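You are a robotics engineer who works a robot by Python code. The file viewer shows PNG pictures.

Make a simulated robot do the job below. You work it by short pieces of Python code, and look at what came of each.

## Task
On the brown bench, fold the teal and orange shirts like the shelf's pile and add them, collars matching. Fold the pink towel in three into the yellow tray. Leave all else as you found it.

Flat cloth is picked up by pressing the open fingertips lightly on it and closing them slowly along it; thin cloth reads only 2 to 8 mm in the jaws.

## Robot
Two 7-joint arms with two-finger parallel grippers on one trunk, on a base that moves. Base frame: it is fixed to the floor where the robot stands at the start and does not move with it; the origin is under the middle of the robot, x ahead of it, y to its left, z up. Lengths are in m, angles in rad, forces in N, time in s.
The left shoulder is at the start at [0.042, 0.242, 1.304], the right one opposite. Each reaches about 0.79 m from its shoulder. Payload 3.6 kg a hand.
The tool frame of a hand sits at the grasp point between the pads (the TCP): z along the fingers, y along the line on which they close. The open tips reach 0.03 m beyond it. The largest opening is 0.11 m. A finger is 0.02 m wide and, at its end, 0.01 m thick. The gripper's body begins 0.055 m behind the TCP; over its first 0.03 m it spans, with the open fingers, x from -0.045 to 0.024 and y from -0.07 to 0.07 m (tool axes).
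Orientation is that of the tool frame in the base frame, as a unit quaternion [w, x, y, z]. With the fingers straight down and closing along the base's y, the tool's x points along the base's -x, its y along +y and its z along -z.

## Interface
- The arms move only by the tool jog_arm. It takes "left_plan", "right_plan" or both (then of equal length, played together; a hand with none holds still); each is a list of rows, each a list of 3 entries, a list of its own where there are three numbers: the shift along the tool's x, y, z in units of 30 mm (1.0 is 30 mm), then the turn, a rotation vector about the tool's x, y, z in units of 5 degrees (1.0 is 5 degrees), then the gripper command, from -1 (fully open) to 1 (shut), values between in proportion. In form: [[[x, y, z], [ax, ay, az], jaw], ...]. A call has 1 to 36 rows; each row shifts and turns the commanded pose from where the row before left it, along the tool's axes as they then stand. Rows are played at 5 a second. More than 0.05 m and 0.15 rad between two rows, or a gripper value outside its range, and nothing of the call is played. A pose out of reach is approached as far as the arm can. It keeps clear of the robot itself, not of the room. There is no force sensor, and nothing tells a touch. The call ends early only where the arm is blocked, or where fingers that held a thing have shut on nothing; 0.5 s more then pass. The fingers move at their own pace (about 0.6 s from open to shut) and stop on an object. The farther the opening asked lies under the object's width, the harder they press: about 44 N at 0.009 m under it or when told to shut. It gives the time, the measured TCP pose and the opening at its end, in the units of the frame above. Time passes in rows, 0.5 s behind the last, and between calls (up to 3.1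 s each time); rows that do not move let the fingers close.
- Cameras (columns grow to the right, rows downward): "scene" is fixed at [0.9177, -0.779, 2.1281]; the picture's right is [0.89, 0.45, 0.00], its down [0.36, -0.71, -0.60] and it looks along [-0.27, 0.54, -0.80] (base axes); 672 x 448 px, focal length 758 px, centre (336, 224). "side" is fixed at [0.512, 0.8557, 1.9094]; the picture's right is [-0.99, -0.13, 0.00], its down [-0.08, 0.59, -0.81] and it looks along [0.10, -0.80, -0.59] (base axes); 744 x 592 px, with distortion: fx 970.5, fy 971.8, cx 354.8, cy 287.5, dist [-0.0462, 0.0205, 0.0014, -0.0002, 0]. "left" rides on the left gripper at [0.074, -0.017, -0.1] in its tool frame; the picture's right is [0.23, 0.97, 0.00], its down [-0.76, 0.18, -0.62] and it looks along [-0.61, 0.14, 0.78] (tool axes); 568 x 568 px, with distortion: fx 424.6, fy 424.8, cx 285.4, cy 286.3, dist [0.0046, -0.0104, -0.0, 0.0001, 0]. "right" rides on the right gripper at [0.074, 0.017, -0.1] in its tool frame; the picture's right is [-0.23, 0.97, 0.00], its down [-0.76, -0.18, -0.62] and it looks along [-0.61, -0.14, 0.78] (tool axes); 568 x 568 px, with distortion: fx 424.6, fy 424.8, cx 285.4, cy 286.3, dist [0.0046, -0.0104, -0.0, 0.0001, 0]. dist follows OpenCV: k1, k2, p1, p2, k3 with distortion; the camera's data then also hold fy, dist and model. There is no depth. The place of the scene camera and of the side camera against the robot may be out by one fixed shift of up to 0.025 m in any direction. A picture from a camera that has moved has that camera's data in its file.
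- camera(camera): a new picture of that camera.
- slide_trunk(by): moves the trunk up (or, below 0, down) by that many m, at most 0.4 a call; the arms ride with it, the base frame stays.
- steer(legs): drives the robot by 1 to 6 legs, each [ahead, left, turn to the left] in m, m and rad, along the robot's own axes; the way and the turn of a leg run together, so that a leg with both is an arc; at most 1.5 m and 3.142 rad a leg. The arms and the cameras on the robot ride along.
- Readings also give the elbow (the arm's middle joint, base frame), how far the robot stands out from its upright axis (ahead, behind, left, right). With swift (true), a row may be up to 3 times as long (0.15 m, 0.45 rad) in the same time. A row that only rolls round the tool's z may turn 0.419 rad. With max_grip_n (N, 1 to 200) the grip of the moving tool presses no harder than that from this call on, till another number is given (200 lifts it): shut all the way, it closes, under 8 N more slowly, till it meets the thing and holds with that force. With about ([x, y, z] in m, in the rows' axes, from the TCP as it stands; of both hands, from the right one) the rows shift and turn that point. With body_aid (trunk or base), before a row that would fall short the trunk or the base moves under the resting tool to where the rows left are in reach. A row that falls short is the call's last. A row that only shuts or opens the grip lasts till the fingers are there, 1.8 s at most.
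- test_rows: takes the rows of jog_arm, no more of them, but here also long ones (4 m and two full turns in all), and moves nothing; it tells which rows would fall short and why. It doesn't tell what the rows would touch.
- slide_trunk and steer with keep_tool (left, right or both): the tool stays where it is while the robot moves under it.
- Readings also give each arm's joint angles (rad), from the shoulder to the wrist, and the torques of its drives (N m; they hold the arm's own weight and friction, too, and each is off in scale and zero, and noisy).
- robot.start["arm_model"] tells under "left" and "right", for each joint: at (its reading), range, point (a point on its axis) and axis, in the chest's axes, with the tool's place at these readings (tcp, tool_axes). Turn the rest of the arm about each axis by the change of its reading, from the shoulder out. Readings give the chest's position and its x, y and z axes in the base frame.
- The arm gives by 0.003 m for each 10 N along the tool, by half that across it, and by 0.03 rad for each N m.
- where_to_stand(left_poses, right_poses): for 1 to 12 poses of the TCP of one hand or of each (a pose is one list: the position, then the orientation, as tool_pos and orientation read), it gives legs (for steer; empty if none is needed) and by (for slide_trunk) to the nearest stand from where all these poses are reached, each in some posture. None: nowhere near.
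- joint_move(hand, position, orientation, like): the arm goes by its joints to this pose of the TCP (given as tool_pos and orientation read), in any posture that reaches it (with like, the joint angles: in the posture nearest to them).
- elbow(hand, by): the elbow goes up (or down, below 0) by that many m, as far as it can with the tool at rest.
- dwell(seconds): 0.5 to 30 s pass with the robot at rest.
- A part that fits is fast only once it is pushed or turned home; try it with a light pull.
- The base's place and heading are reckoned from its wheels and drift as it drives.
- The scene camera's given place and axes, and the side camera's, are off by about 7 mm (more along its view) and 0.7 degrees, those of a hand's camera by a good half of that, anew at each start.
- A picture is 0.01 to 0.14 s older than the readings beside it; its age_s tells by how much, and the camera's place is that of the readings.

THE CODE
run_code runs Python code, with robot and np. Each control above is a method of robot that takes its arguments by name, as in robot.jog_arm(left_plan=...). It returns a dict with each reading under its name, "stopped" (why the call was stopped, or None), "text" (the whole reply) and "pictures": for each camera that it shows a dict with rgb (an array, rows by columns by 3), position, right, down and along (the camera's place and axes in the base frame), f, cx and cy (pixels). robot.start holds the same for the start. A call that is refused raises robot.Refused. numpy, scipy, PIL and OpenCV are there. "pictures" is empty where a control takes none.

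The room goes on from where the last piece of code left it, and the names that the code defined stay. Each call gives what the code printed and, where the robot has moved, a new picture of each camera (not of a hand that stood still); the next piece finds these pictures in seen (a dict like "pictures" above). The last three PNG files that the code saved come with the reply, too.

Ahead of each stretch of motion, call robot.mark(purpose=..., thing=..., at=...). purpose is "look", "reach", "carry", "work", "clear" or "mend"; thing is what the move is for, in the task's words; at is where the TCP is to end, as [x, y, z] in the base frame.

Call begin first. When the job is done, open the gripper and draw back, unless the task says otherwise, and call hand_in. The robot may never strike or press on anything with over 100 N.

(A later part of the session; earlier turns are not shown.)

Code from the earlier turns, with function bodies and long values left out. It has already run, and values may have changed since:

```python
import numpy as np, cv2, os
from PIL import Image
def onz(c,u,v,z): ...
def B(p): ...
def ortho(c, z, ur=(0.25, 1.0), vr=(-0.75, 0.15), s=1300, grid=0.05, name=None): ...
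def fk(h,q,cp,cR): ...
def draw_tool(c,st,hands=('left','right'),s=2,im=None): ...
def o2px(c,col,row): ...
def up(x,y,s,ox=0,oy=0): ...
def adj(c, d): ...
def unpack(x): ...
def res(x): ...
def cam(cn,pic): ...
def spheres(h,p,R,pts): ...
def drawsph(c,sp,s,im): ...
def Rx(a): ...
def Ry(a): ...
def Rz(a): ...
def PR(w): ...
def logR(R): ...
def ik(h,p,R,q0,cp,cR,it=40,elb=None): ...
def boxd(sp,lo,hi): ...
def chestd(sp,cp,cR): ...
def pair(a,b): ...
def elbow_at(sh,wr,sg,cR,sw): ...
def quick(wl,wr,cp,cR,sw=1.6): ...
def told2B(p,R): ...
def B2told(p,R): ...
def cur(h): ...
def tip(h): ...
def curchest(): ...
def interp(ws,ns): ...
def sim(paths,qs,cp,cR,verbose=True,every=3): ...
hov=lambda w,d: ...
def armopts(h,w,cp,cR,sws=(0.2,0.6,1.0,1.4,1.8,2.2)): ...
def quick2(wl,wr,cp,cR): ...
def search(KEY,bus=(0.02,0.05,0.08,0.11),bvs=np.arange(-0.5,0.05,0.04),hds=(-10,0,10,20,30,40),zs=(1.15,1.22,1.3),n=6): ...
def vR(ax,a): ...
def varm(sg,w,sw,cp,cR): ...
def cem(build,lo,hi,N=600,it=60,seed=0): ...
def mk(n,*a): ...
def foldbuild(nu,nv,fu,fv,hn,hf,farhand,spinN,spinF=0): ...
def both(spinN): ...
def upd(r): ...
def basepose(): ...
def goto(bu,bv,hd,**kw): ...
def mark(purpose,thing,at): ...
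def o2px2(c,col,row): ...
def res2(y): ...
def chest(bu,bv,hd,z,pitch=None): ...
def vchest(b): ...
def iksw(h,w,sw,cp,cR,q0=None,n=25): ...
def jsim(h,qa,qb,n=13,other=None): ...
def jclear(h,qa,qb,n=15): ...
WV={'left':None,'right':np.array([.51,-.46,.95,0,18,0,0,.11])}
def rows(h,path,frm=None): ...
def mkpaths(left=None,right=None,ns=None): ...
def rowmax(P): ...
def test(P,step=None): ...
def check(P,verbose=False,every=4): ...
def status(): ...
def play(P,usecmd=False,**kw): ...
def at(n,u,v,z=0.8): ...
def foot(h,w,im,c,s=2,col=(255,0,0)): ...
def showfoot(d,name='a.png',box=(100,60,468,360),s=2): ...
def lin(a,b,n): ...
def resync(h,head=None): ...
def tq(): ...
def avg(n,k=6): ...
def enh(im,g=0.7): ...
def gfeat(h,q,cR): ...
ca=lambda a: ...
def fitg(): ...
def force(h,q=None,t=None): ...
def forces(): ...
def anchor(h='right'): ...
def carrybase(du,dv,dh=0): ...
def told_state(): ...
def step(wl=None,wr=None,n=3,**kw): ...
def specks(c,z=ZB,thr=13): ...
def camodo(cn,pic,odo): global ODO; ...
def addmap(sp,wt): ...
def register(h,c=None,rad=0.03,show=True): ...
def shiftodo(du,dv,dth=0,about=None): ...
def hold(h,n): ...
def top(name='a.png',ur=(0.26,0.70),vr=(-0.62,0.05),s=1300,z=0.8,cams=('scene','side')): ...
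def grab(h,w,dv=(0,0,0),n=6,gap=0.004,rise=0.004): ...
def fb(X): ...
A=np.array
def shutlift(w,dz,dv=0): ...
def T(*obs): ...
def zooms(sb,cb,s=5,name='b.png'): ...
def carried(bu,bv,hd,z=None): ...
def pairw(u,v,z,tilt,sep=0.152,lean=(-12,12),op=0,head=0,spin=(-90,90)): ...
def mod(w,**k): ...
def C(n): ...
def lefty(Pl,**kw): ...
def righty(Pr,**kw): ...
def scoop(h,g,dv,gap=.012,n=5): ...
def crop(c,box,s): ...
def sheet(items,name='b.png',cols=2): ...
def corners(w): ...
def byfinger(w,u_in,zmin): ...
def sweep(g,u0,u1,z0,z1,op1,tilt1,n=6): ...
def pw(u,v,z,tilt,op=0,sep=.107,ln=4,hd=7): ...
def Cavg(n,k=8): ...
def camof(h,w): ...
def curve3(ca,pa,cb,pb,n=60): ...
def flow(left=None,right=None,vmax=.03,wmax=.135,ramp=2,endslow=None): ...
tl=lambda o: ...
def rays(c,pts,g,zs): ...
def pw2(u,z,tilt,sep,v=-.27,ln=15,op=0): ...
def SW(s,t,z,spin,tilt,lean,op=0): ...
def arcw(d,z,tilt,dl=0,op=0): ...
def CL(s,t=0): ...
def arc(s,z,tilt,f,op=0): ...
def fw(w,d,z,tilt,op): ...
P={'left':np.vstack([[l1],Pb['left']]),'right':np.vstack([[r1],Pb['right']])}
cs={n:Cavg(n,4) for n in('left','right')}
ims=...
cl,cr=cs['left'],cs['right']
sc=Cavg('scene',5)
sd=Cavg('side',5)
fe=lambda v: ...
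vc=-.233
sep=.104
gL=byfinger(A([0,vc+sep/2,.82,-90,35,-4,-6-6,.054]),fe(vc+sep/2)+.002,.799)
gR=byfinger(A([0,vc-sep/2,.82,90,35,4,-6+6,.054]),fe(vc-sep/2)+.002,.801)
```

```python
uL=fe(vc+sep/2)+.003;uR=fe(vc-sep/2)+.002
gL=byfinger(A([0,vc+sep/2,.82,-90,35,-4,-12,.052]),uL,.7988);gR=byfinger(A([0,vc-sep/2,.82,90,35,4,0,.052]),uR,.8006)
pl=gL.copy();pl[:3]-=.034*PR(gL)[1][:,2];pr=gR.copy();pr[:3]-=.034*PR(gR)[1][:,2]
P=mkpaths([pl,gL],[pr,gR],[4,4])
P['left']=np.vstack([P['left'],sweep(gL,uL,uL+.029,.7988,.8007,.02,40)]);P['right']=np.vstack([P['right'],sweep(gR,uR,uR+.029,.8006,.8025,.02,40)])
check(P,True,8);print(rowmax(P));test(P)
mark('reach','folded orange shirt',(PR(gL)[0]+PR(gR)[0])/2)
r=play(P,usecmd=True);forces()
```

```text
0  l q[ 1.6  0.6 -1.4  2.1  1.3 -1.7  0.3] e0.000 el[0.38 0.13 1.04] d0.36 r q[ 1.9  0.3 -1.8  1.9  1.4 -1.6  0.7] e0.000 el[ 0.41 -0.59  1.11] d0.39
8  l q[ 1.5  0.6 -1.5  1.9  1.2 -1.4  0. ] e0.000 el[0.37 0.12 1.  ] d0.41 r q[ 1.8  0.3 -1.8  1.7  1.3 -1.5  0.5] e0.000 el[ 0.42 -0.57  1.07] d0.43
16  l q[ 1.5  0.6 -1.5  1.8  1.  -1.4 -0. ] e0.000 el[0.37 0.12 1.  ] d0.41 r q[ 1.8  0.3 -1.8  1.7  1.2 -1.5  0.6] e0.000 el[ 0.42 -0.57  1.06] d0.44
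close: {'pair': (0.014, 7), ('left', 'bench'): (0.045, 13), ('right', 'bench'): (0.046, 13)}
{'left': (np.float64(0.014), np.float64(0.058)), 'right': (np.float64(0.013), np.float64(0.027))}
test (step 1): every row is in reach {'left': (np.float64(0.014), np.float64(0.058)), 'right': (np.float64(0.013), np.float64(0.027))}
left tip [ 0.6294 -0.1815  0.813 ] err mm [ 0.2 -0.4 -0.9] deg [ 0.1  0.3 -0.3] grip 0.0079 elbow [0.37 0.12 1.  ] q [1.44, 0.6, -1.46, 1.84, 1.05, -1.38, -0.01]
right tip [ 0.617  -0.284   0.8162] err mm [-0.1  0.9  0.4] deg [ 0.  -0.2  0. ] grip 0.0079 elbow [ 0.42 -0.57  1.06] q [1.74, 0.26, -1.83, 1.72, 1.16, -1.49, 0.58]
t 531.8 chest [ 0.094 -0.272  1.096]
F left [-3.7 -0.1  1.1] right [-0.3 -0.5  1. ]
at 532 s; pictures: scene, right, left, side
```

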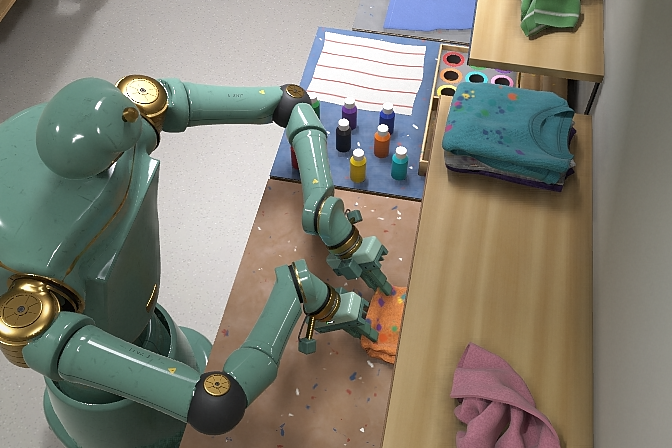

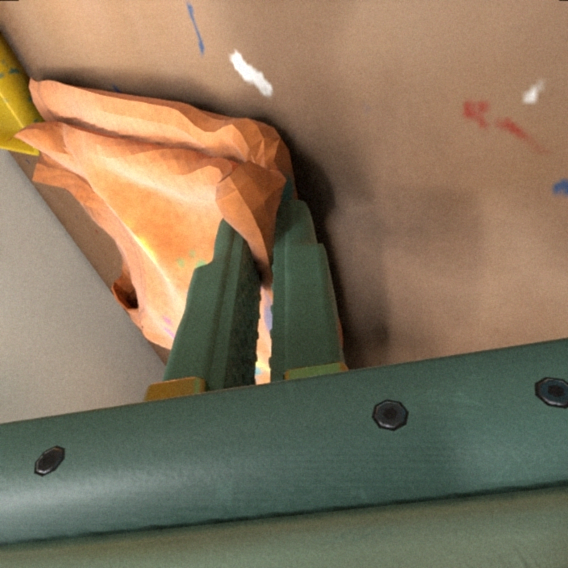

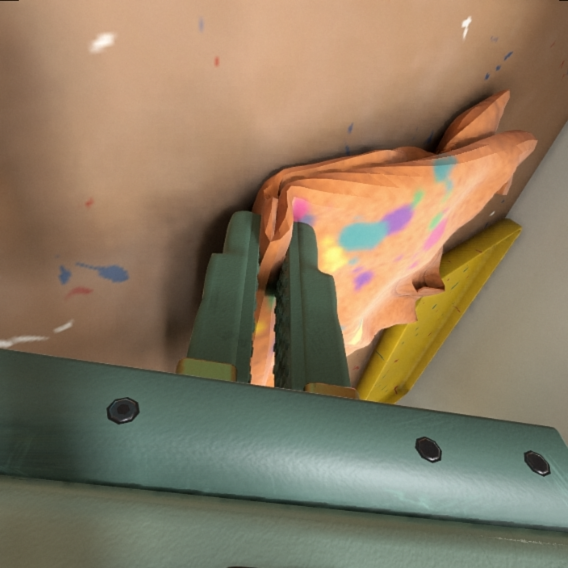

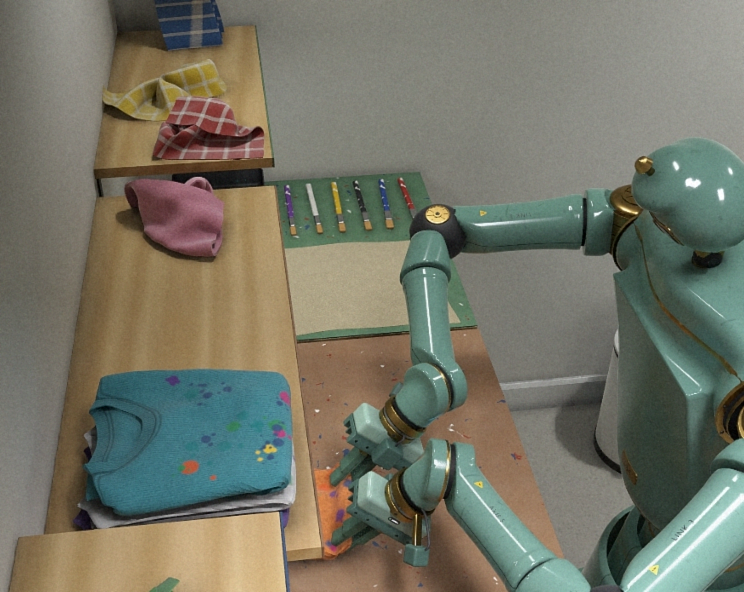

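```python
def pk(u,v,z,tilt,hd=0,op=0,sep=.1046):
    d=Rz(hd)@A([0,sep/2,0]);return A([u+d[0],v+d[1],z-.001,-90,tilt,-4,hd-6,op]),A([u-d[0],v-d[1],z+.001,90,tilt,4,hd+6,op])
ws=[pk(.612,-.232,.86,40,-6),pk(.58,-.228,.94,42,-3),pk(.54,-.225,1.035,44,0)]
P=flow([w[0] for w in ws],[w[1] for w in ws],vmax=.02,ramp=2,endslow=2);check(P,True,8);print(len(P['left']),rowmax(P))
mark('carry','folded orange shirt',[.52,-.225,1.055])
r=play(P,usecmd=True);forces()
```

```text
0  l q[ 1.5  0.6 -1.5  1.9  1.1 -1.4  0. ] e0.000 el[0.37 0.12 1.  ] d0.41 r q[ 1.8  0.3 -1.8  1.7  1.2 -1.5  0.6] e0.000 el[ 0.42 -0.57  1.07] d0.43
8  l q[ 1.7  0.7 -1.4  2.2  1.5 -1.8  0.3] e0.000 el[0.38 0.14 1.08] d0.33 r q[ 2.   0.3 -1.7  2.   1.5 -1.7  0.6] e0.000 el[ 0.41 -0.59  1.16] d0.38
13  l q[ 2.   0.7 -1.3  2.2  1.7 -2.   0.5] e0.000 el[0.37 0.14 1.14] d0.31 r q[ 2.2  0.3 -1.6  2.   1.7 -1.8  0.6] e0.000 el[ 0.39 -0.59  1.21] d0.36
close: {'pair': (0.015, 0)}
14 {'left': (np.float64(0.02), np.float64(0.019)), 'right': (np.float64(0.02), np.float64(0.018))}
left tip [ 0.5412 -0.1729  1.0332] err mm [ 1.3 -0.3 -0.7] deg [ 0.2  0.2 -0. ] grip 0.0079 elbow [0.37 0.14 1.14] q [1.97, 0.66, -1.36, 2.23, 1.74, -1.95, 0.53]
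right tip [ 0.5401 -0.2765  1.0361] err mm [0.1 0.8 0.1] deg [-0.2 -0.1  0.2] grip 0.0079 elbow [ 0.39 -0.59  1.21] q [2.22, 0.34, -1.61, 2.05, 1.72, -1.76, 0.65]
t 535.1 chest [ 0.094 -0.272  1.095]
F left [-2.5  0.3 -2. ] right [-1.2 -0.8 -0. ]
at 535 s; pictures: scene, right, left, side
```

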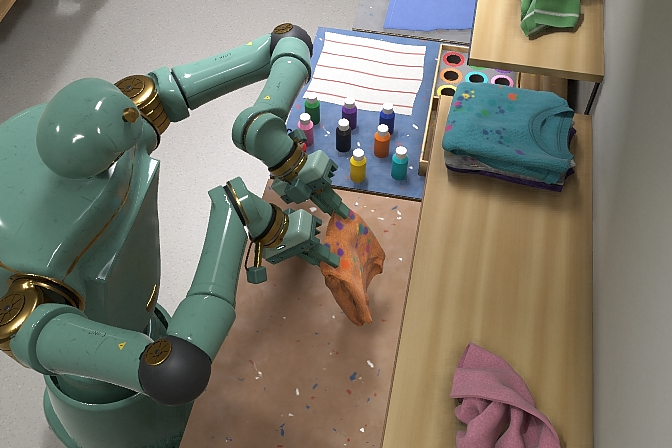

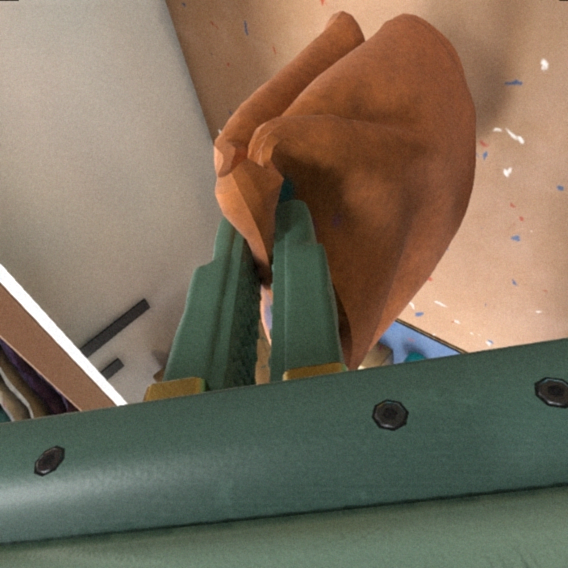

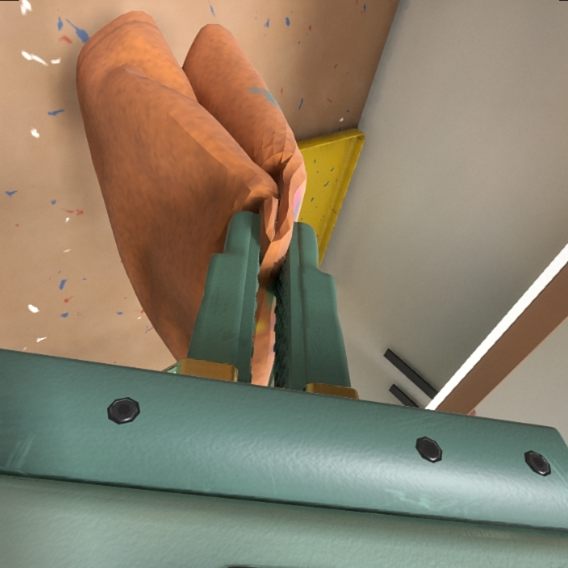

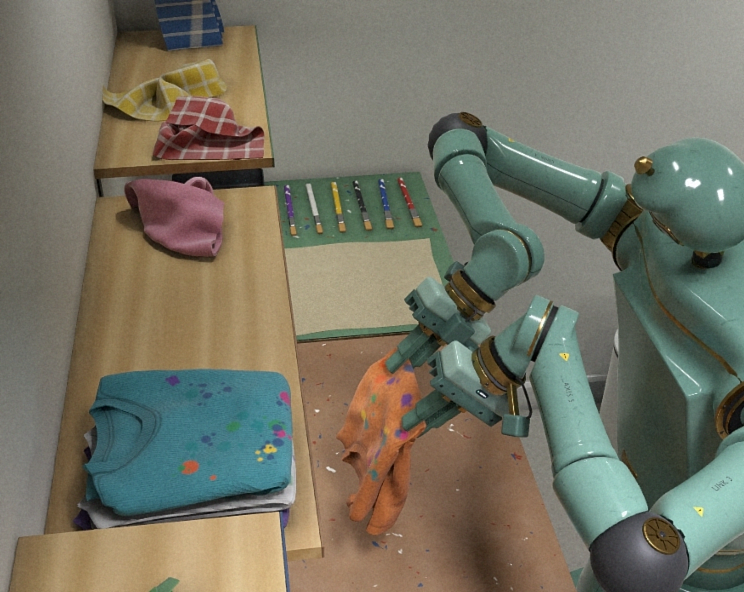

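```python
mark('carry','folded orange shirt',[.52,-.225,1.445])
r=upd(robot.slide_trunk(by=.39));print(r['text'][:300]);resync('left');resync('right');status()
cs={n:Cavg(n,4) for n in('scene','side')}
sheet([(cs['scene'],(280,40,420,240),5),(cs['side'],(300,60,480,330),3.7)],'d.png',2)
```

```text
time: 540.7
left_tool_pos: [0.5571, -0.0387, 1.444]
left_orientation: [0.268, 0.595, 0.711, 0.261]
left_grip_width: 0.0079
left_joint angles: [1.744, 0.613, -1.449, 1.93, 1.587, -1.695, 0.216]
left_joint torques: [20.72, 0.21, 7.44, 0.18, -0.92, -0.2, 0.01]
left_elbow: [0.2689, 0.19, 1.531]
right_to
left tip [ 0.541  -0.173   1.4224] err mm [-0.  0. -0.] deg [0. 0. 0.] grip 0.0079 elbow [0.3  0.12 1.53] q [1.74, 0.61, -1.45, 1.93, 1.59, -1.7, 0.22]
right tip [ 0.5401 -0.2762  1.4257] err mm [ 0. -0. -0.] deg [0. 0. 0.] grip 0.0079 elbow [ 0.32 -0.58  1.58] q [1.92, 0.32, -1.65, 1.76, 1.61, -1.57, 0.34]
t 540.7 chest [ 0.01  -0.272  1.482]
at 541 s; pictures: scene, right, left, side, d.png
```

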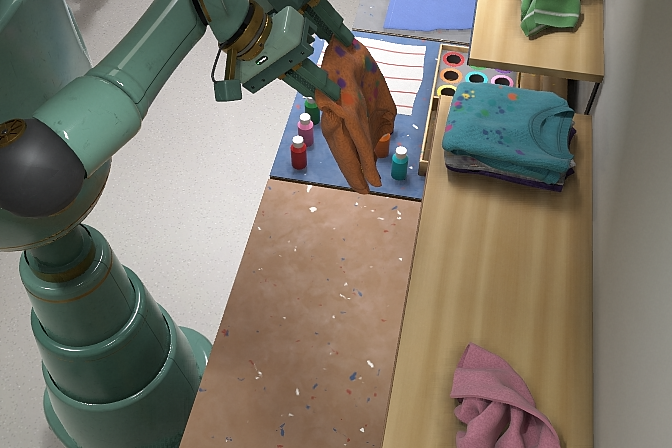

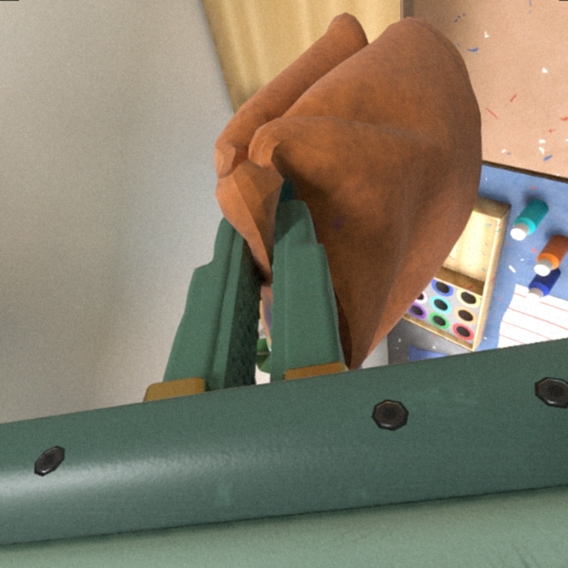

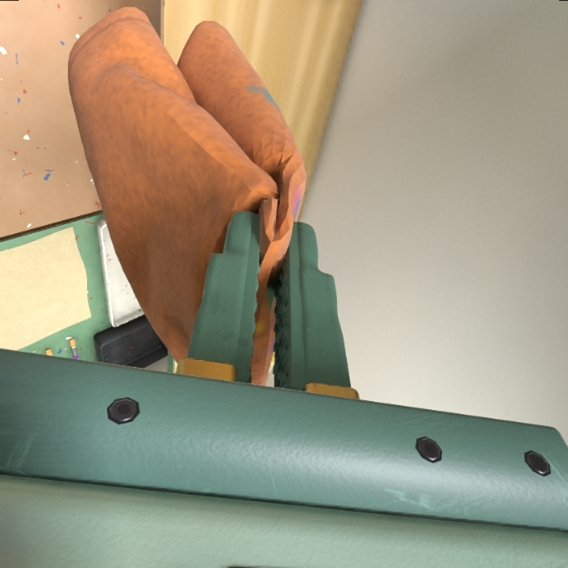

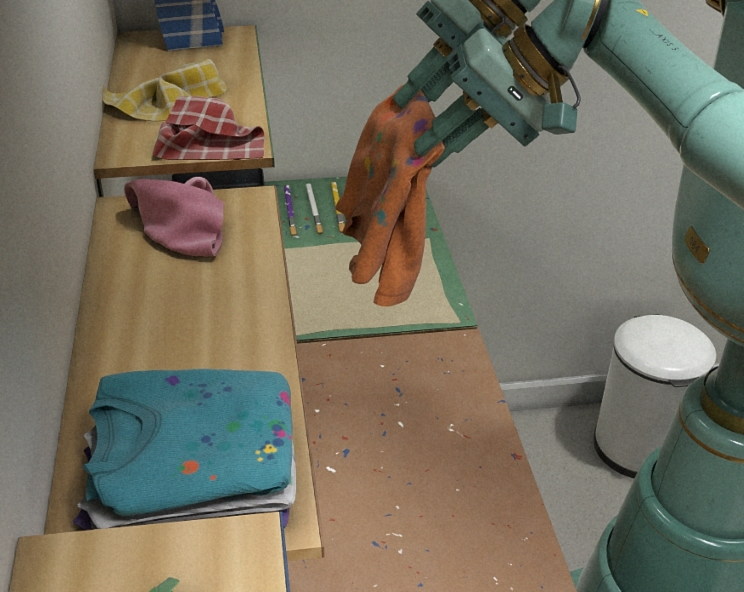

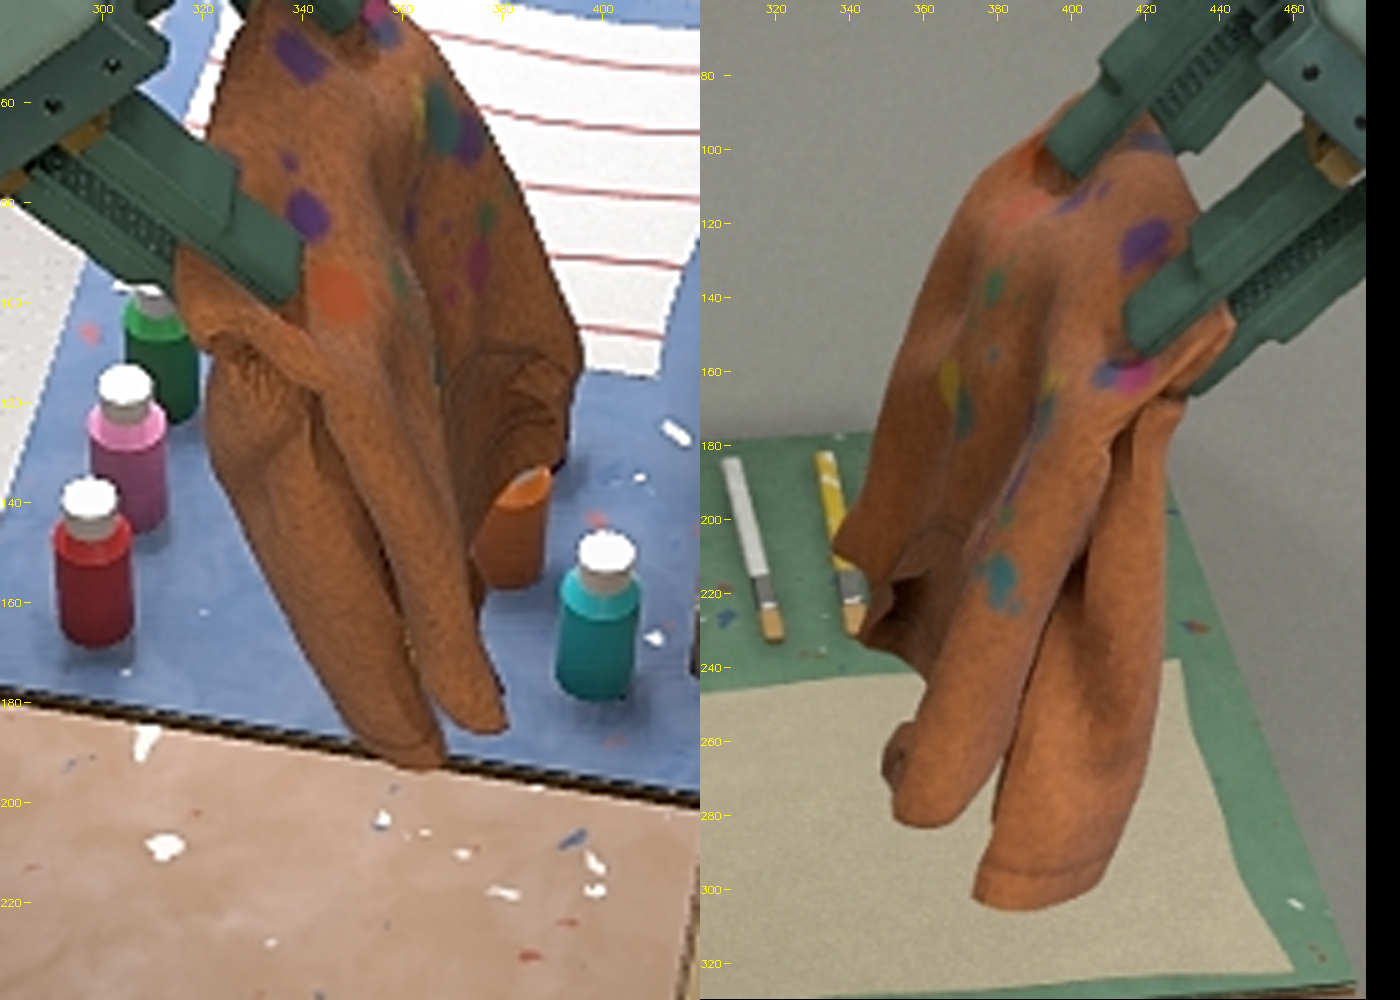

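```python
sc,sd=cs['scene'],cs['side'];cl,cr=Cavg('left',3),Cavg('right',3)
print('L hem',T((sd,385,305),(cl,132,8)),T((sd,375,300),(cl,150,15)),'L shoulder',T((sd,360,283),(cl,208,22)))
print('R hem',T((sc,364,193),(cr,412,18)),'R shoulder',T((sc,379,186),(cr,345,14)),T((sc,379,186),(sd,337,210)))
print('collar R',T((sd,343,233),(sc,376,157)),'collar L',T((sd,351,262),(sc,389,132)))
print('spots',T((sd,420,125),(sc,340,51)),T((sd,380,135),(sc,359,94)))
cp,cR=chest(.115,-.055,0,1.482);print(cp)
```

```text
L hem (array([ 0.579, -0.15 ,  1.25 ]), [0.0012, 0.0012]) (array([ 0.589, -0.153,  1.255]), [0.0001, 0.0001]) L shoulder (array([ 0.607, -0.147,  1.284]), [0.0003, 0.0003])
R hem (array([ 0.588, -0.284,  1.247]), [0.0003, 0.0003]) R shoulder (array([ 0.611, -0.295,  1.281]), [0.0007, 0.0007]) (array([ 0.612, -0.297,  1.284]), [0.0014, 0.0014])
collar R (array([ 0.605, -0.246,  1.285]), [0.0075, 0.0075]) collar L (array([ 0.61 , -0.189,  1.283]), [0.0011, 0.0011])
spots (array([ 0.536, -0.205,  1.44 ]), [0.0007, 0.0007]) (array([ 0.571, -0.248,  1.408]), [0.0009, 0.0009])
[ 0.1378 -0.055   1.482 ]
at 541 s; pictures: none, as the robot has not moved
```

```python
bu,bv,hd=basepose();print(bu,bv,hd)
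mark('carry','folded orange shirt',[.595,-.045,1.445])
r=carrybase(.075,-.088-bv,-hd);resync('left');resync('right');status()
cs={n:Cavg(n,3) for n in('scene','side','left','right')}
Image.fromarray(np.hstack([ortho(dict(cs[h],rgb=enh(cs[h]['rgb'],.9)),1.198,ur=(.62,.95),vr=(-.2,.12),s=2600,grid=.02) for h in('left','right')])).save('d.png')
```

```text
0.008170016374593162 -0.2712069407854582 -0.29174560811430983
base [ 0.084 -0.084 -0.005]
left tip [0.6151 0.0145 1.4237] err mm [0. 0. 0.] deg [0. 0. 0.] grip 0.0079 elbow [0.37 0.31 1.53] q [1.74, 0.61, -1.45, 1.93, 1.59, -1.7, 0.22]
right tip [ 0.6144 -0.0884  1.4261] err mm [-0. -0. -0.] deg [0. 0. 0.] grip 0.0079 elbow [ 0.39 -0.4   1.58] q [1.92, 0.31, -1.65, 1.75, 1.61, -1.57, 0.34]
t 543.5 chest [ 0.084 -0.085  1.482]
at 545 s; pictures: scene, right, left, side, d.png
```

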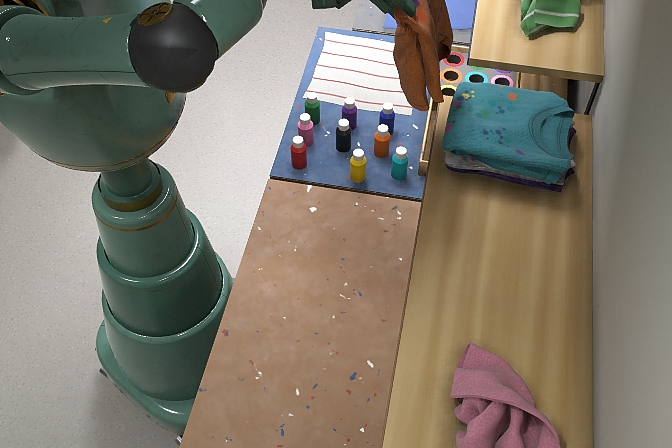

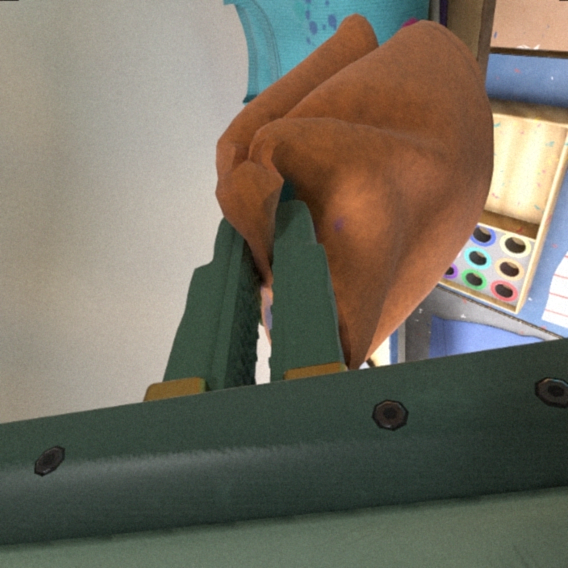

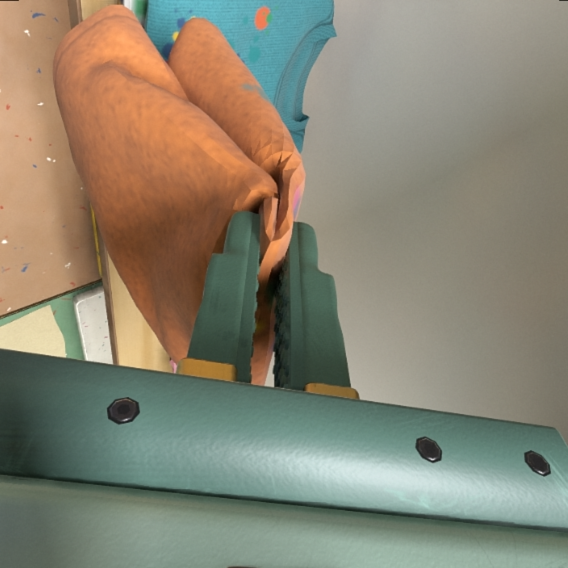

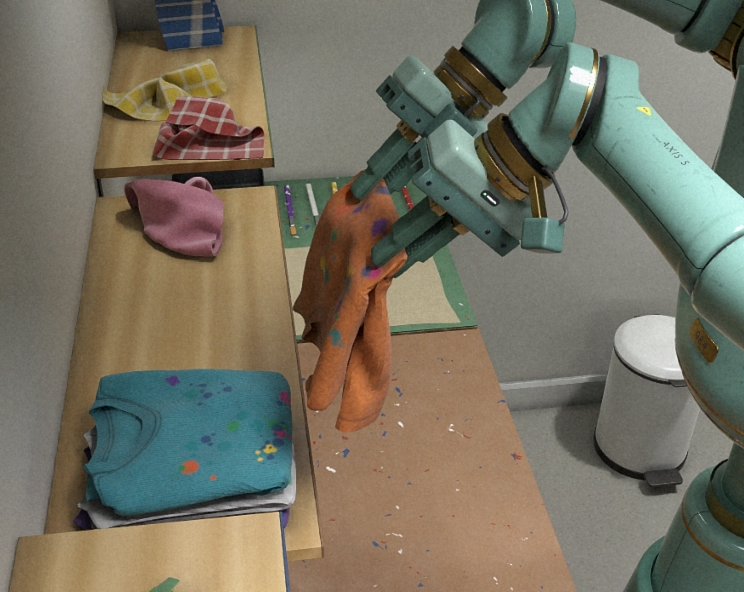

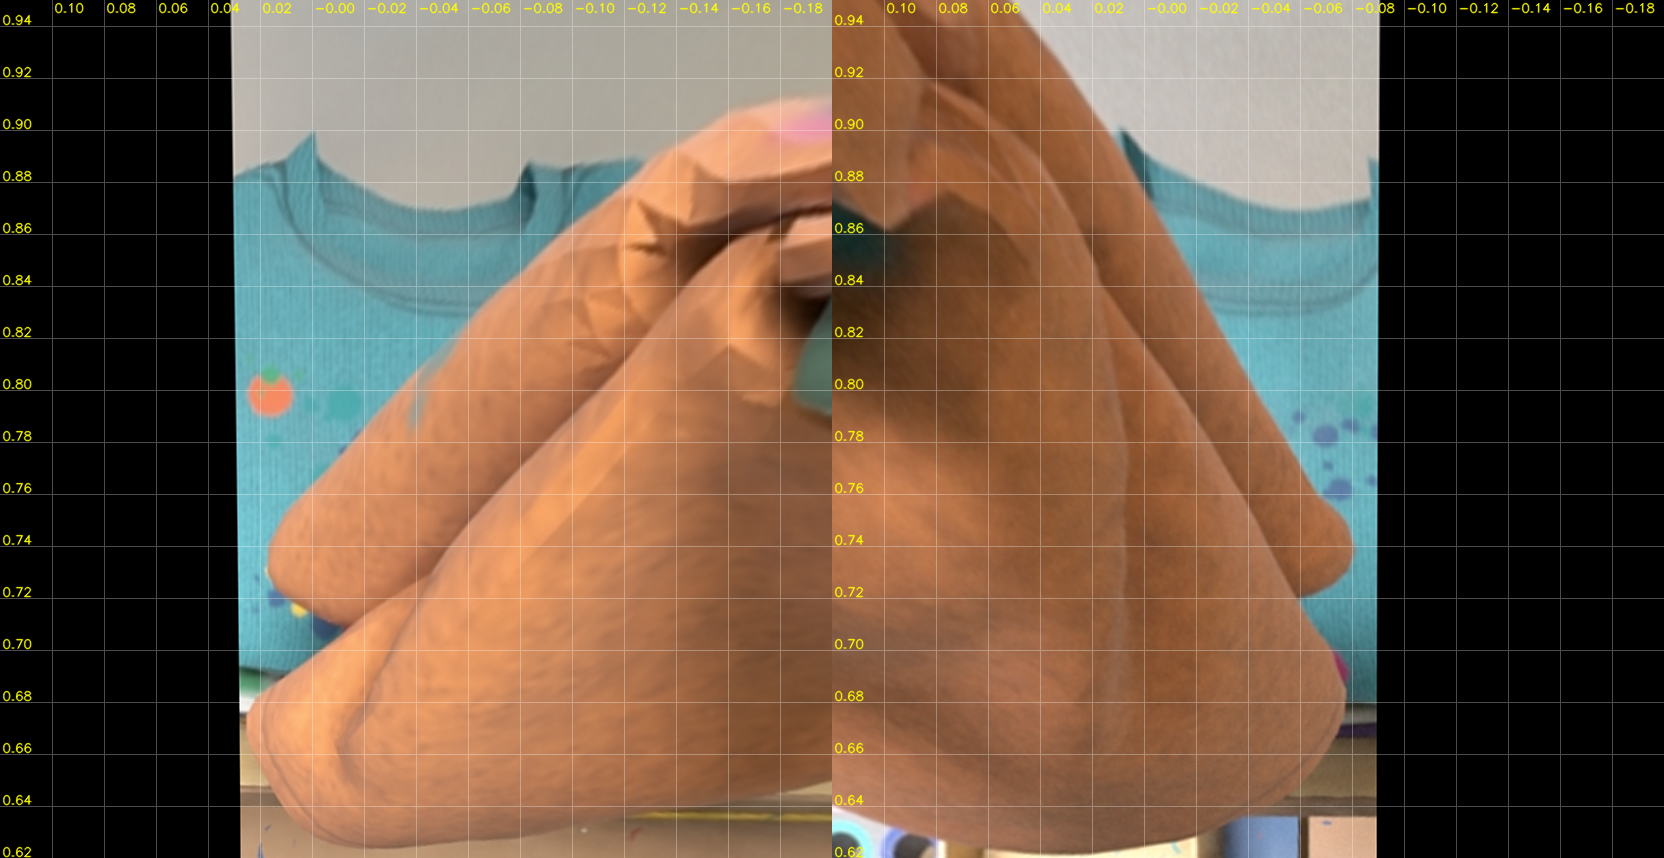

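```python
PV2=-.044
ws=[pk(.73,-.041,1.425,50),pk(.828,PV2,1.398,57)]
P=flow([w[0] for w in ws],[w[1] for w in ws],vmax=.02,ramp=2,endslow=4);check(P,True,8);print(len(P['left']),rowmax(P))
lay=[(.836,1.372,60),(.812,1.338,63),(.775,1.295,67),(.748,1.258,72),(.735,1.238,75),(.729,1.224,77)]
keep=dict(WV);WV['left'],WV['right']=ws[-1];Q=flow([pk(u,PV2,z,t)[0] for u,z,t in lay],[pk(u,PV2,z,t)[1] for u,z,t in lay],vmax=.014);WV.update(keep)
check({h:np.vstack([P[h],Q[h]]) for h in P},True,6)
mark('carry','folded orange shirt',[.70,PV2,1.23])
r=play(P)
cs={n:Cavg(n,3) for n in('scene','side','left','right')}
sheet([(cs['scene'],(440,0,600,190),5),(cs['side'],(60,230,260,520),3.3)],'d.png',2)
```

```text
0  l q[ 1.7  0.6 -1.4  1.9  1.6 -1.7  0.2] e0.000 el[0.37 0.31 1.53] d0.40 r q[ 1.9  0.3 -1.6  1.7  1.6 -1.6  0.3] e0.000 el[ 0.39 -0.4   1.58] d0.43
8  l q[ 1.6  0.4 -1.4  1.3  1.2 -1.3 -0.3] e0.000 el[0.4  0.24 1.5 ] d0.51 r q[ 1.7  0.1 -1.6  1.1  1.3 -1.2 -0.1] e0.000 el[ 0.41 -0.34  1.53] d0.54
13  l q[ 1.6  0.3 -1.4  1.   1.1 -1.  -0.4] e0.000 el[0.41 0.21 1.48] d0.56 r q[ 1.7 -0.  -1.6  0.7  1.2 -1.  -0.4] e0.000 el[ 0.41 -0.3   1.51] d0.58
close: {'pair': (0.015, 1)}
14 {'left': (np.float64(0.02), np.float64(0.024)), 'right': (np.float64(0.02), np.float64(0.024))}
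0  l q[ 1.7  0.6 -1.4  1.9  1.6 -1.7  0.2] e0.000 el[0.37 0.31 1.53] d0.40 r q[ 1.9  0.3 -1.6  1.7  1.6 -1.6  0.3] e0.000 el[ 0.39 -0.4   1.58] d0.43
6  l q[ 1.6  0.5 -1.4  1.5  1.3 -1.4 -0.1] e0.000 el[0.4  0.27 1.51] d0.48 r q[ 1.8  0.2 -1.6  1.3  1.4 -1.3 -0. ] e0.000 el[ 0.41 -0.36  1.55] d0.51
12  l q[ 1.6  0.3 -1.4  1.   1.1 -1.1 -0.4] e0.000 el[0.41 0.21 1.48] d0.55 r q[ 1.7  0.  -1.6  0.8  1.2 -1.  -0.3] e0.000 el[ 0.41 -0.3   1.51] d0.58
18  l q[ 1.5  0.3 -1.4  1.1  0.8 -0.9 -0.2] e0.000 el[0.41 0.22 1.45] d0.54 r q[ 1.6  0.1 -1.7  0.9  0.9 -0.9 -0.1] e0.000 el[ 0.42 -0.32  1.48] d0.57
24  l q[ 1.3  0.4 -1.4  1.4  0.5 -1.   0.1] e0.000 el[0.39 0.26 1.39] d0.49 r q[ 1.5  0.2 -1.7  1.3  0.6 -1.1  0.3] e0.000 el[ 0.41 -0.36  1.44] d0.52
30  l q[ 1.   0.5 -1.4  1.5 -0.  -1.1  0.4] e0.000 el[0.36 0.27 1.33] d0.48 r q[ 1.3  0.2 -1.8  1.4  0.2 -1.2  0.7] e0.000 el[ 0.4  -0.37  1.38] d0.50
31  l q[ 1.   0.5 -1.4  1.5 -0.  -1.1  0.4] e0.000 el[0.35 0.27 1.33] d0.48 r q[ 1.2  0.2 -1.8  1.3  0.1 -1.2  0.7] e0.000 el[ 0.4  -0.36  1.38] d0.51
close: {'pair': (0.015, 31)}
left tip [0.8285 0.0096 1.3968] err mm [ 0.5  1.2 -0.1] deg [0.  0.3 0.1] grip 0.0079 elbow [0.41 0.21 1.48] q [1.56, 0.25, -1.38, 1.0, 1.11, -1.07, -0.44]
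right tip [ 0.8283 -0.0949  1.3985] err mm [ 0.3  1.4 -0.4] deg [-0.2  0.1  0. ] grip 0.0076 elbow [ 0.42 -0.3   1.5 ] q [1.65, 0.0, -1.59, 0.76, 1.2, -0.98, -0.36]
t 548.2 chest [ 0.085 -0.084  1.483]
at 549 s; pictures: scene, right, left, side, d.png
```

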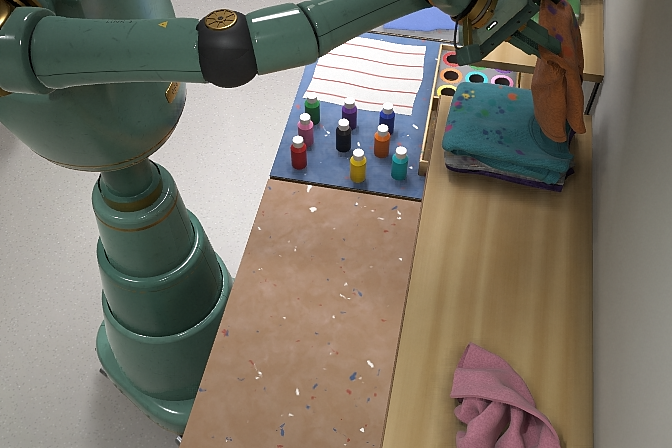

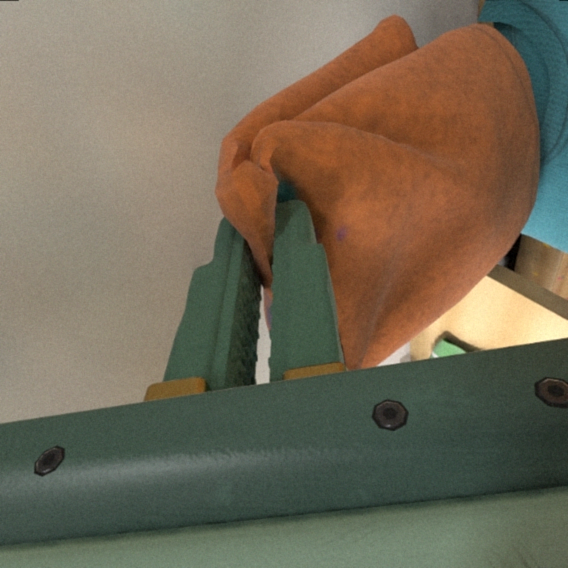

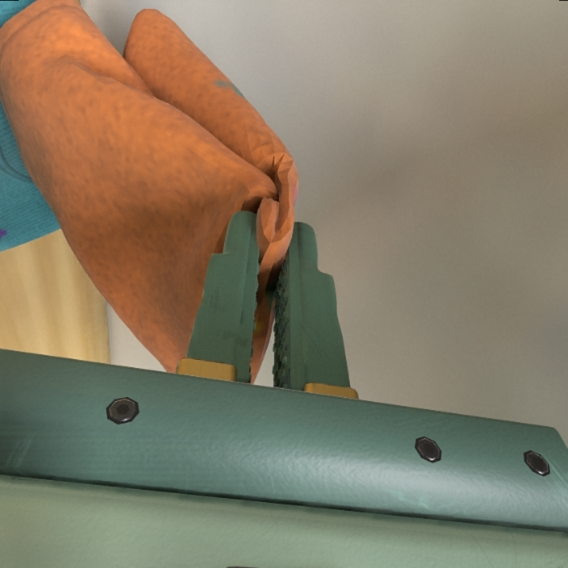

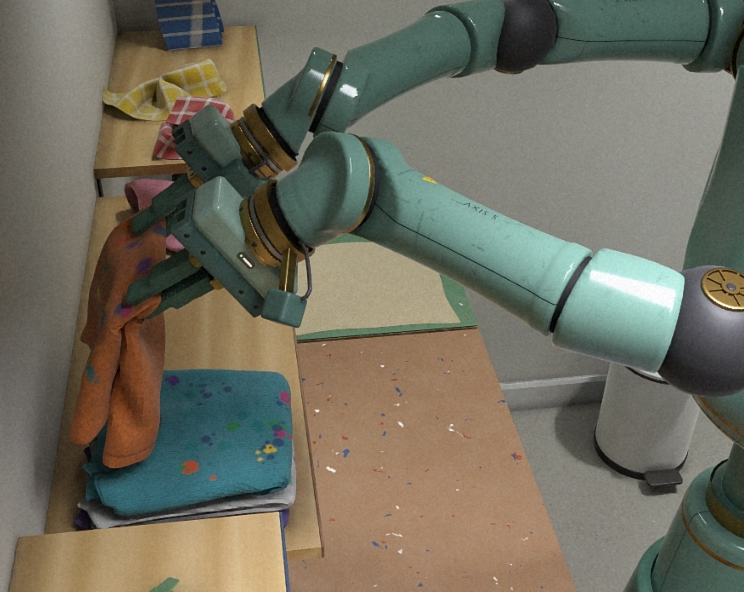

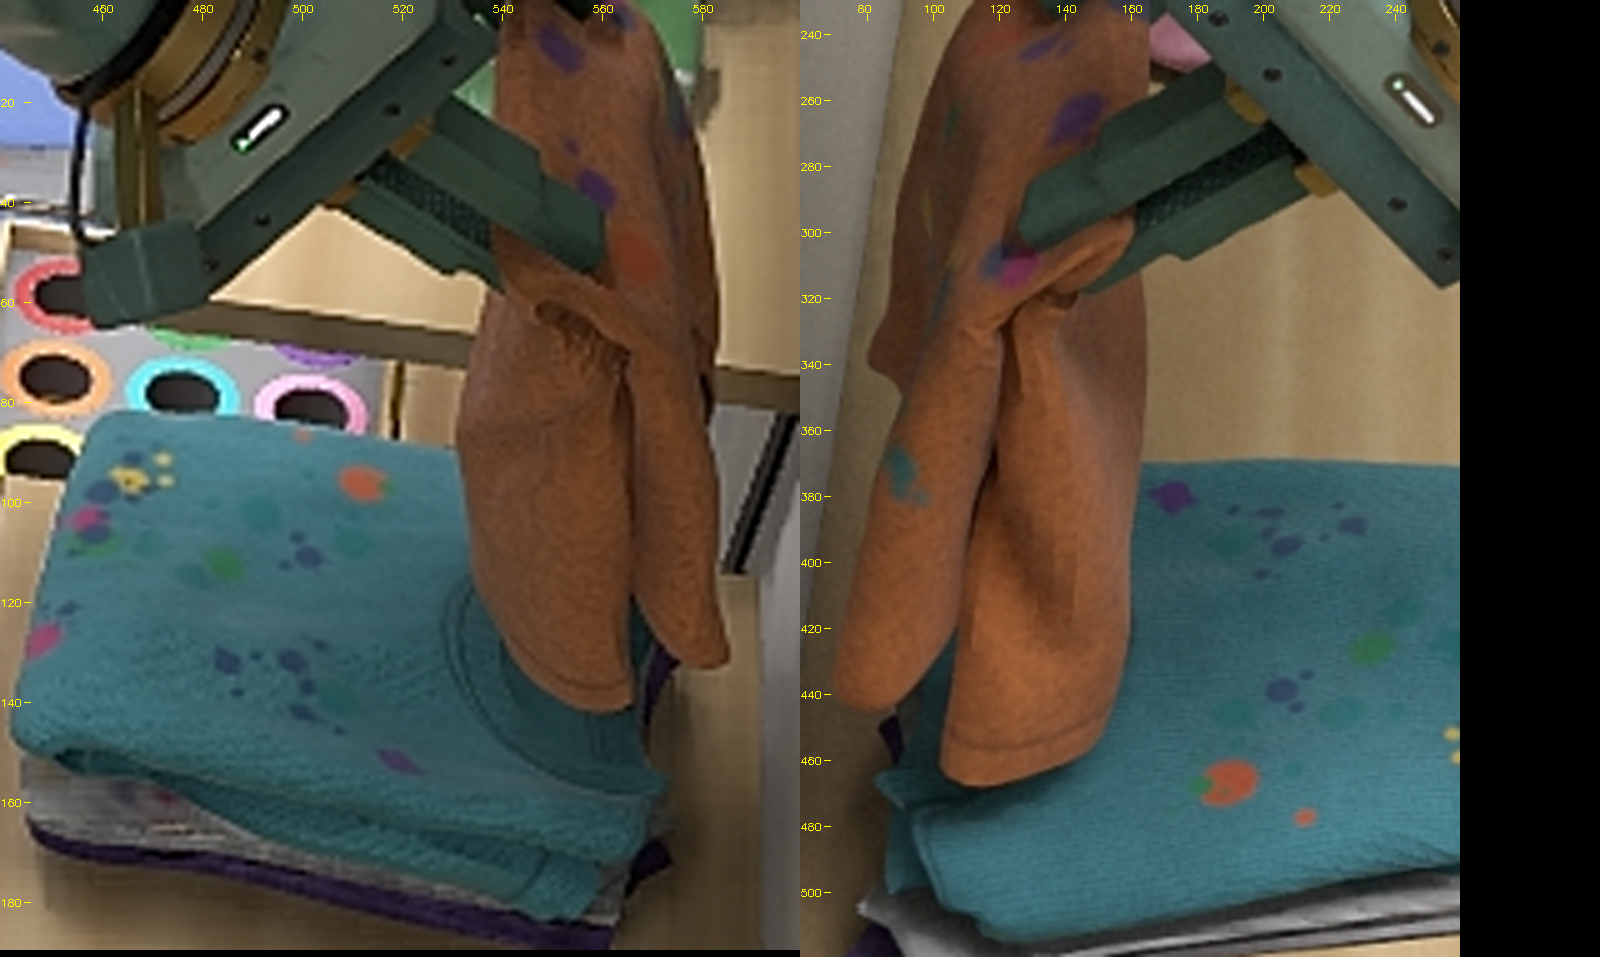

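```python
print(lay)
print(WV)
status()
```

```text
[(0.836, 1.372, 60), (0.812, 1.338, 63), (0.775, 1.295, 67), (0.748, 1.258, 72), (0.735, 1.238, 75), (0.729, 1.224, 77)]
{'left': array([  0.828 ,   0.0083,   1.397 , -90.    ,  57.    ,  -4.    ,  -6.    ,   0.    ]), 'right': array([ 0.828 , -0.0963,  1.399 , 90.    , 57.    ,  4.    ,  6.    ,  0.    ])}
left tip [0.8285 0.0096 1.3968] err mm [ 0.5  1.2 -0.1] deg [0.  0.3 0.1] grip 0.0079 elbow [0.41 0.21 1.48] q [1.56, 0.25, -1.38, 1.0, 1.11, -1.07, -0.44]
right tip [ 0.8283 -0.0949  1.3985] err mm [ 0.3  1.4 -0.4] deg [-0.2  0.1  0. ] grip 0.0076 elbow [ 0.42 -0.3   1.5 ] q [1.65, 0.0, -1.59, 0.76, 1.2, -0.98, -0.36]
t 548.2 chest [ 0.085 -0.084  1.483]
at 549 s; pictures: none, as the robot has not moved
```

```python
cs=C('scene');cd=C('side')
Image.fromarray(np.hstack([cv2.resize(cs['rgb'],None,fx=1.32,fy=1.32,interpolation=cv2.INTER_CUBIC)[:591],cd['rgb'][:591]])).save('a.png')
sheet([(cs,(440,30,640,230),4),(cd,(20,300,280,560),3)],'d.png',2)
```

```text
at 549 s; pictures: a.png, d.png
```

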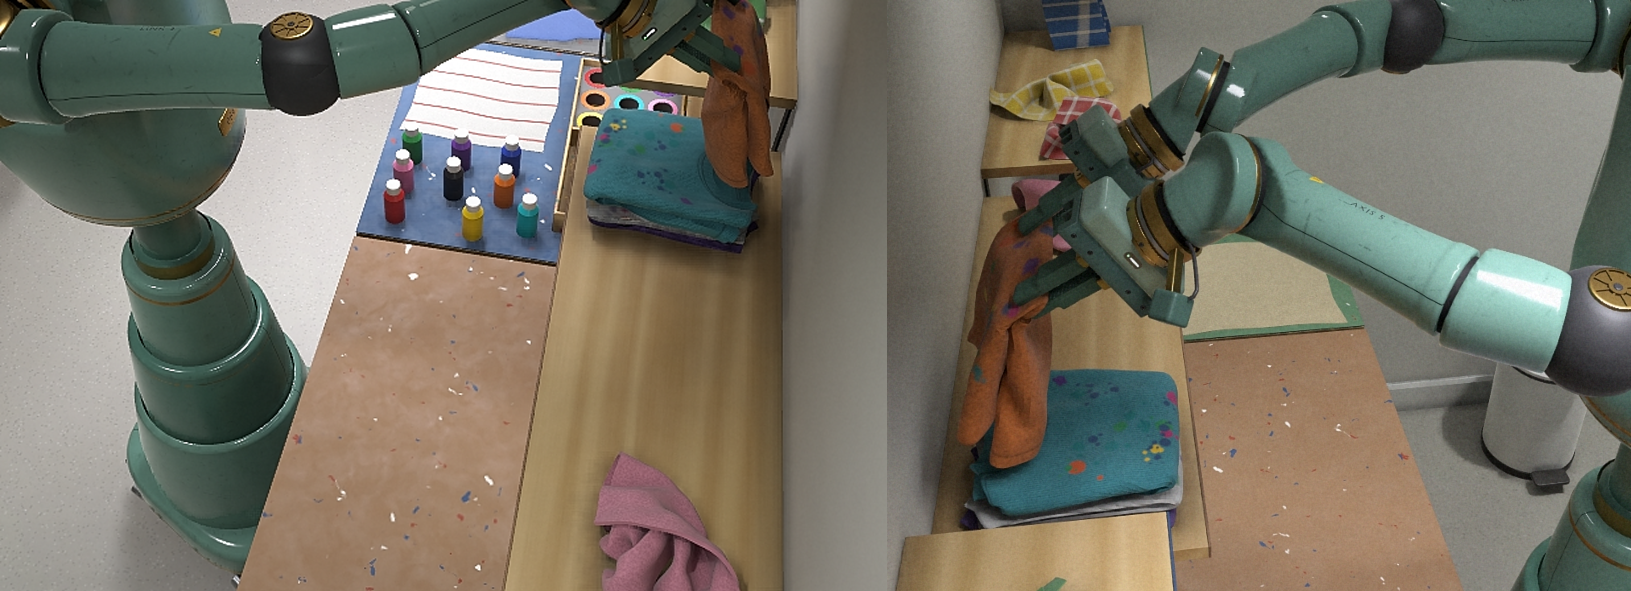

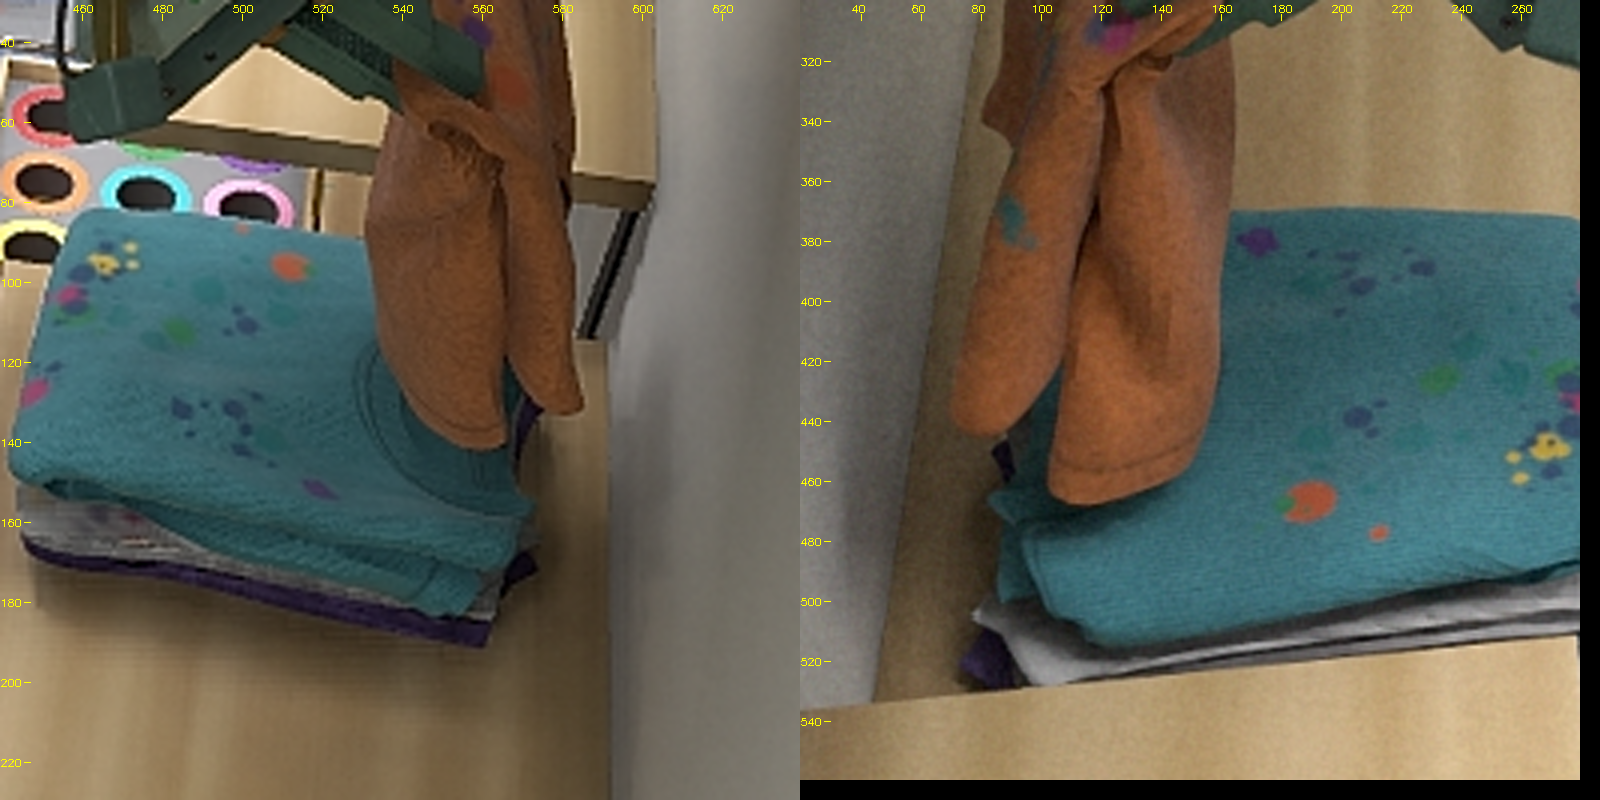

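```python
l1=[(0.840,1.376,59),(0.820,1.342,63),(0.790,1.308,66)]
P=flow([pk(u,PV2,z,t)[0] for u,z,t in l1],[pk(u,PV2,z,t)[1] for u,z,t in l1],vmax=.014)
print(len(P['left']),check(P,True,3))
```

```text
0  l q[ 1.5  0.2 -1.4  1.   1.1 -1.  -0.4] e0.000 el[0.41 0.2  1.48] d0.56 r q[ 1.6 -0.  -1.6  0.7  1.2 -1.  -0.4] e0.000 el[ 0.42 -0.3   1.5 ] d0.58
3  l q[ 1.5  0.2 -1.4  1.   0.9 -0.9 -0.4] e0.000 el[0.41 0.21 1.46] d0.56 r q[ 1.6  0.  -1.6  0.7  1.  -0.9 -0.3] e0.000 el[ 0.42 -0.3   1.49] d0.58
6  l q[ 1.4  0.3 -1.4  1.2  0.7 -1.  -0.2] e0.000 el[0.41 0.23 1.43] d0.53 r q[ 1.5  0.1 -1.7  1.   0.8 -0.9  0. ] e0.000 el[ 0.42 -0.33  1.47] d0.56
9  l q[ 1.3  0.4 -1.4  1.3  0.6 -1.  -0. ] e0.000 el[0.4  0.25 1.41] d0.51 r q[ 1.5  0.2 -1.7  1.1  0.7 -1.   0.2] e0.000 el[ 0.42 -0.35  1.45] d0.54
10  l q[ 1.3  0.4 -1.4  1.3  0.6 -1.  -0. ] e0.000 el[0.4  0.25 1.41] d0.51 r q[ 1.5  0.2 -1.7  1.2  0.6 -1.   0.2] e0.000 el[ 0.42 -0.35  1.45] d0.53
close: {'pair': (0.016, 3)}
11 {'left': array([ 1.3156913 ,  0.38992917, -1.42911857,  1.3313734 ,  0.56804984, -1.00951158, -0.01297049]), 'right': array([ 1.48500851,  0.16039166, -1.70897395,  1.16236498,  0.64512352, -1.0091973 ,  0.21956707])}
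at 549 s; pictures: none, as the robot has not moved
```

```python
mark('carry','orange shirt',[0.729,PV2,1.224])
r=play(P,usecmd=True)
cs=C('scene');cd=C('side')
sheet([(cs,(420,30,620,230),4),(cd,(40,300,300,560),3)],'d.png',2)
```

```text
left tip [0.7906 0.0091 1.3069] err mm [0.6 0.9 0. ] deg [-0.   0.3 -0.1] grip 0.0079 elbow [0.4  0.25 1.41] q [1.33, 0.39, -1.44, 1.33, 0.58, -1.0, -0.01]
right tip [ 0.7914 -0.0952  1.3088] err mm [ 1.4  1.1 -0.3] deg [-0.3 -0.2  0.2] grip 0.0076 elbow [ 0.42 -0.35  1.45] q [1.49, 0.15, -1.73, 1.16, 0.65, -1.0, 0.23]
t 551.6 chest [ 0.085 -0.084  1.483]
at 552 s; pictures: scene, right, left, side, d.png
```

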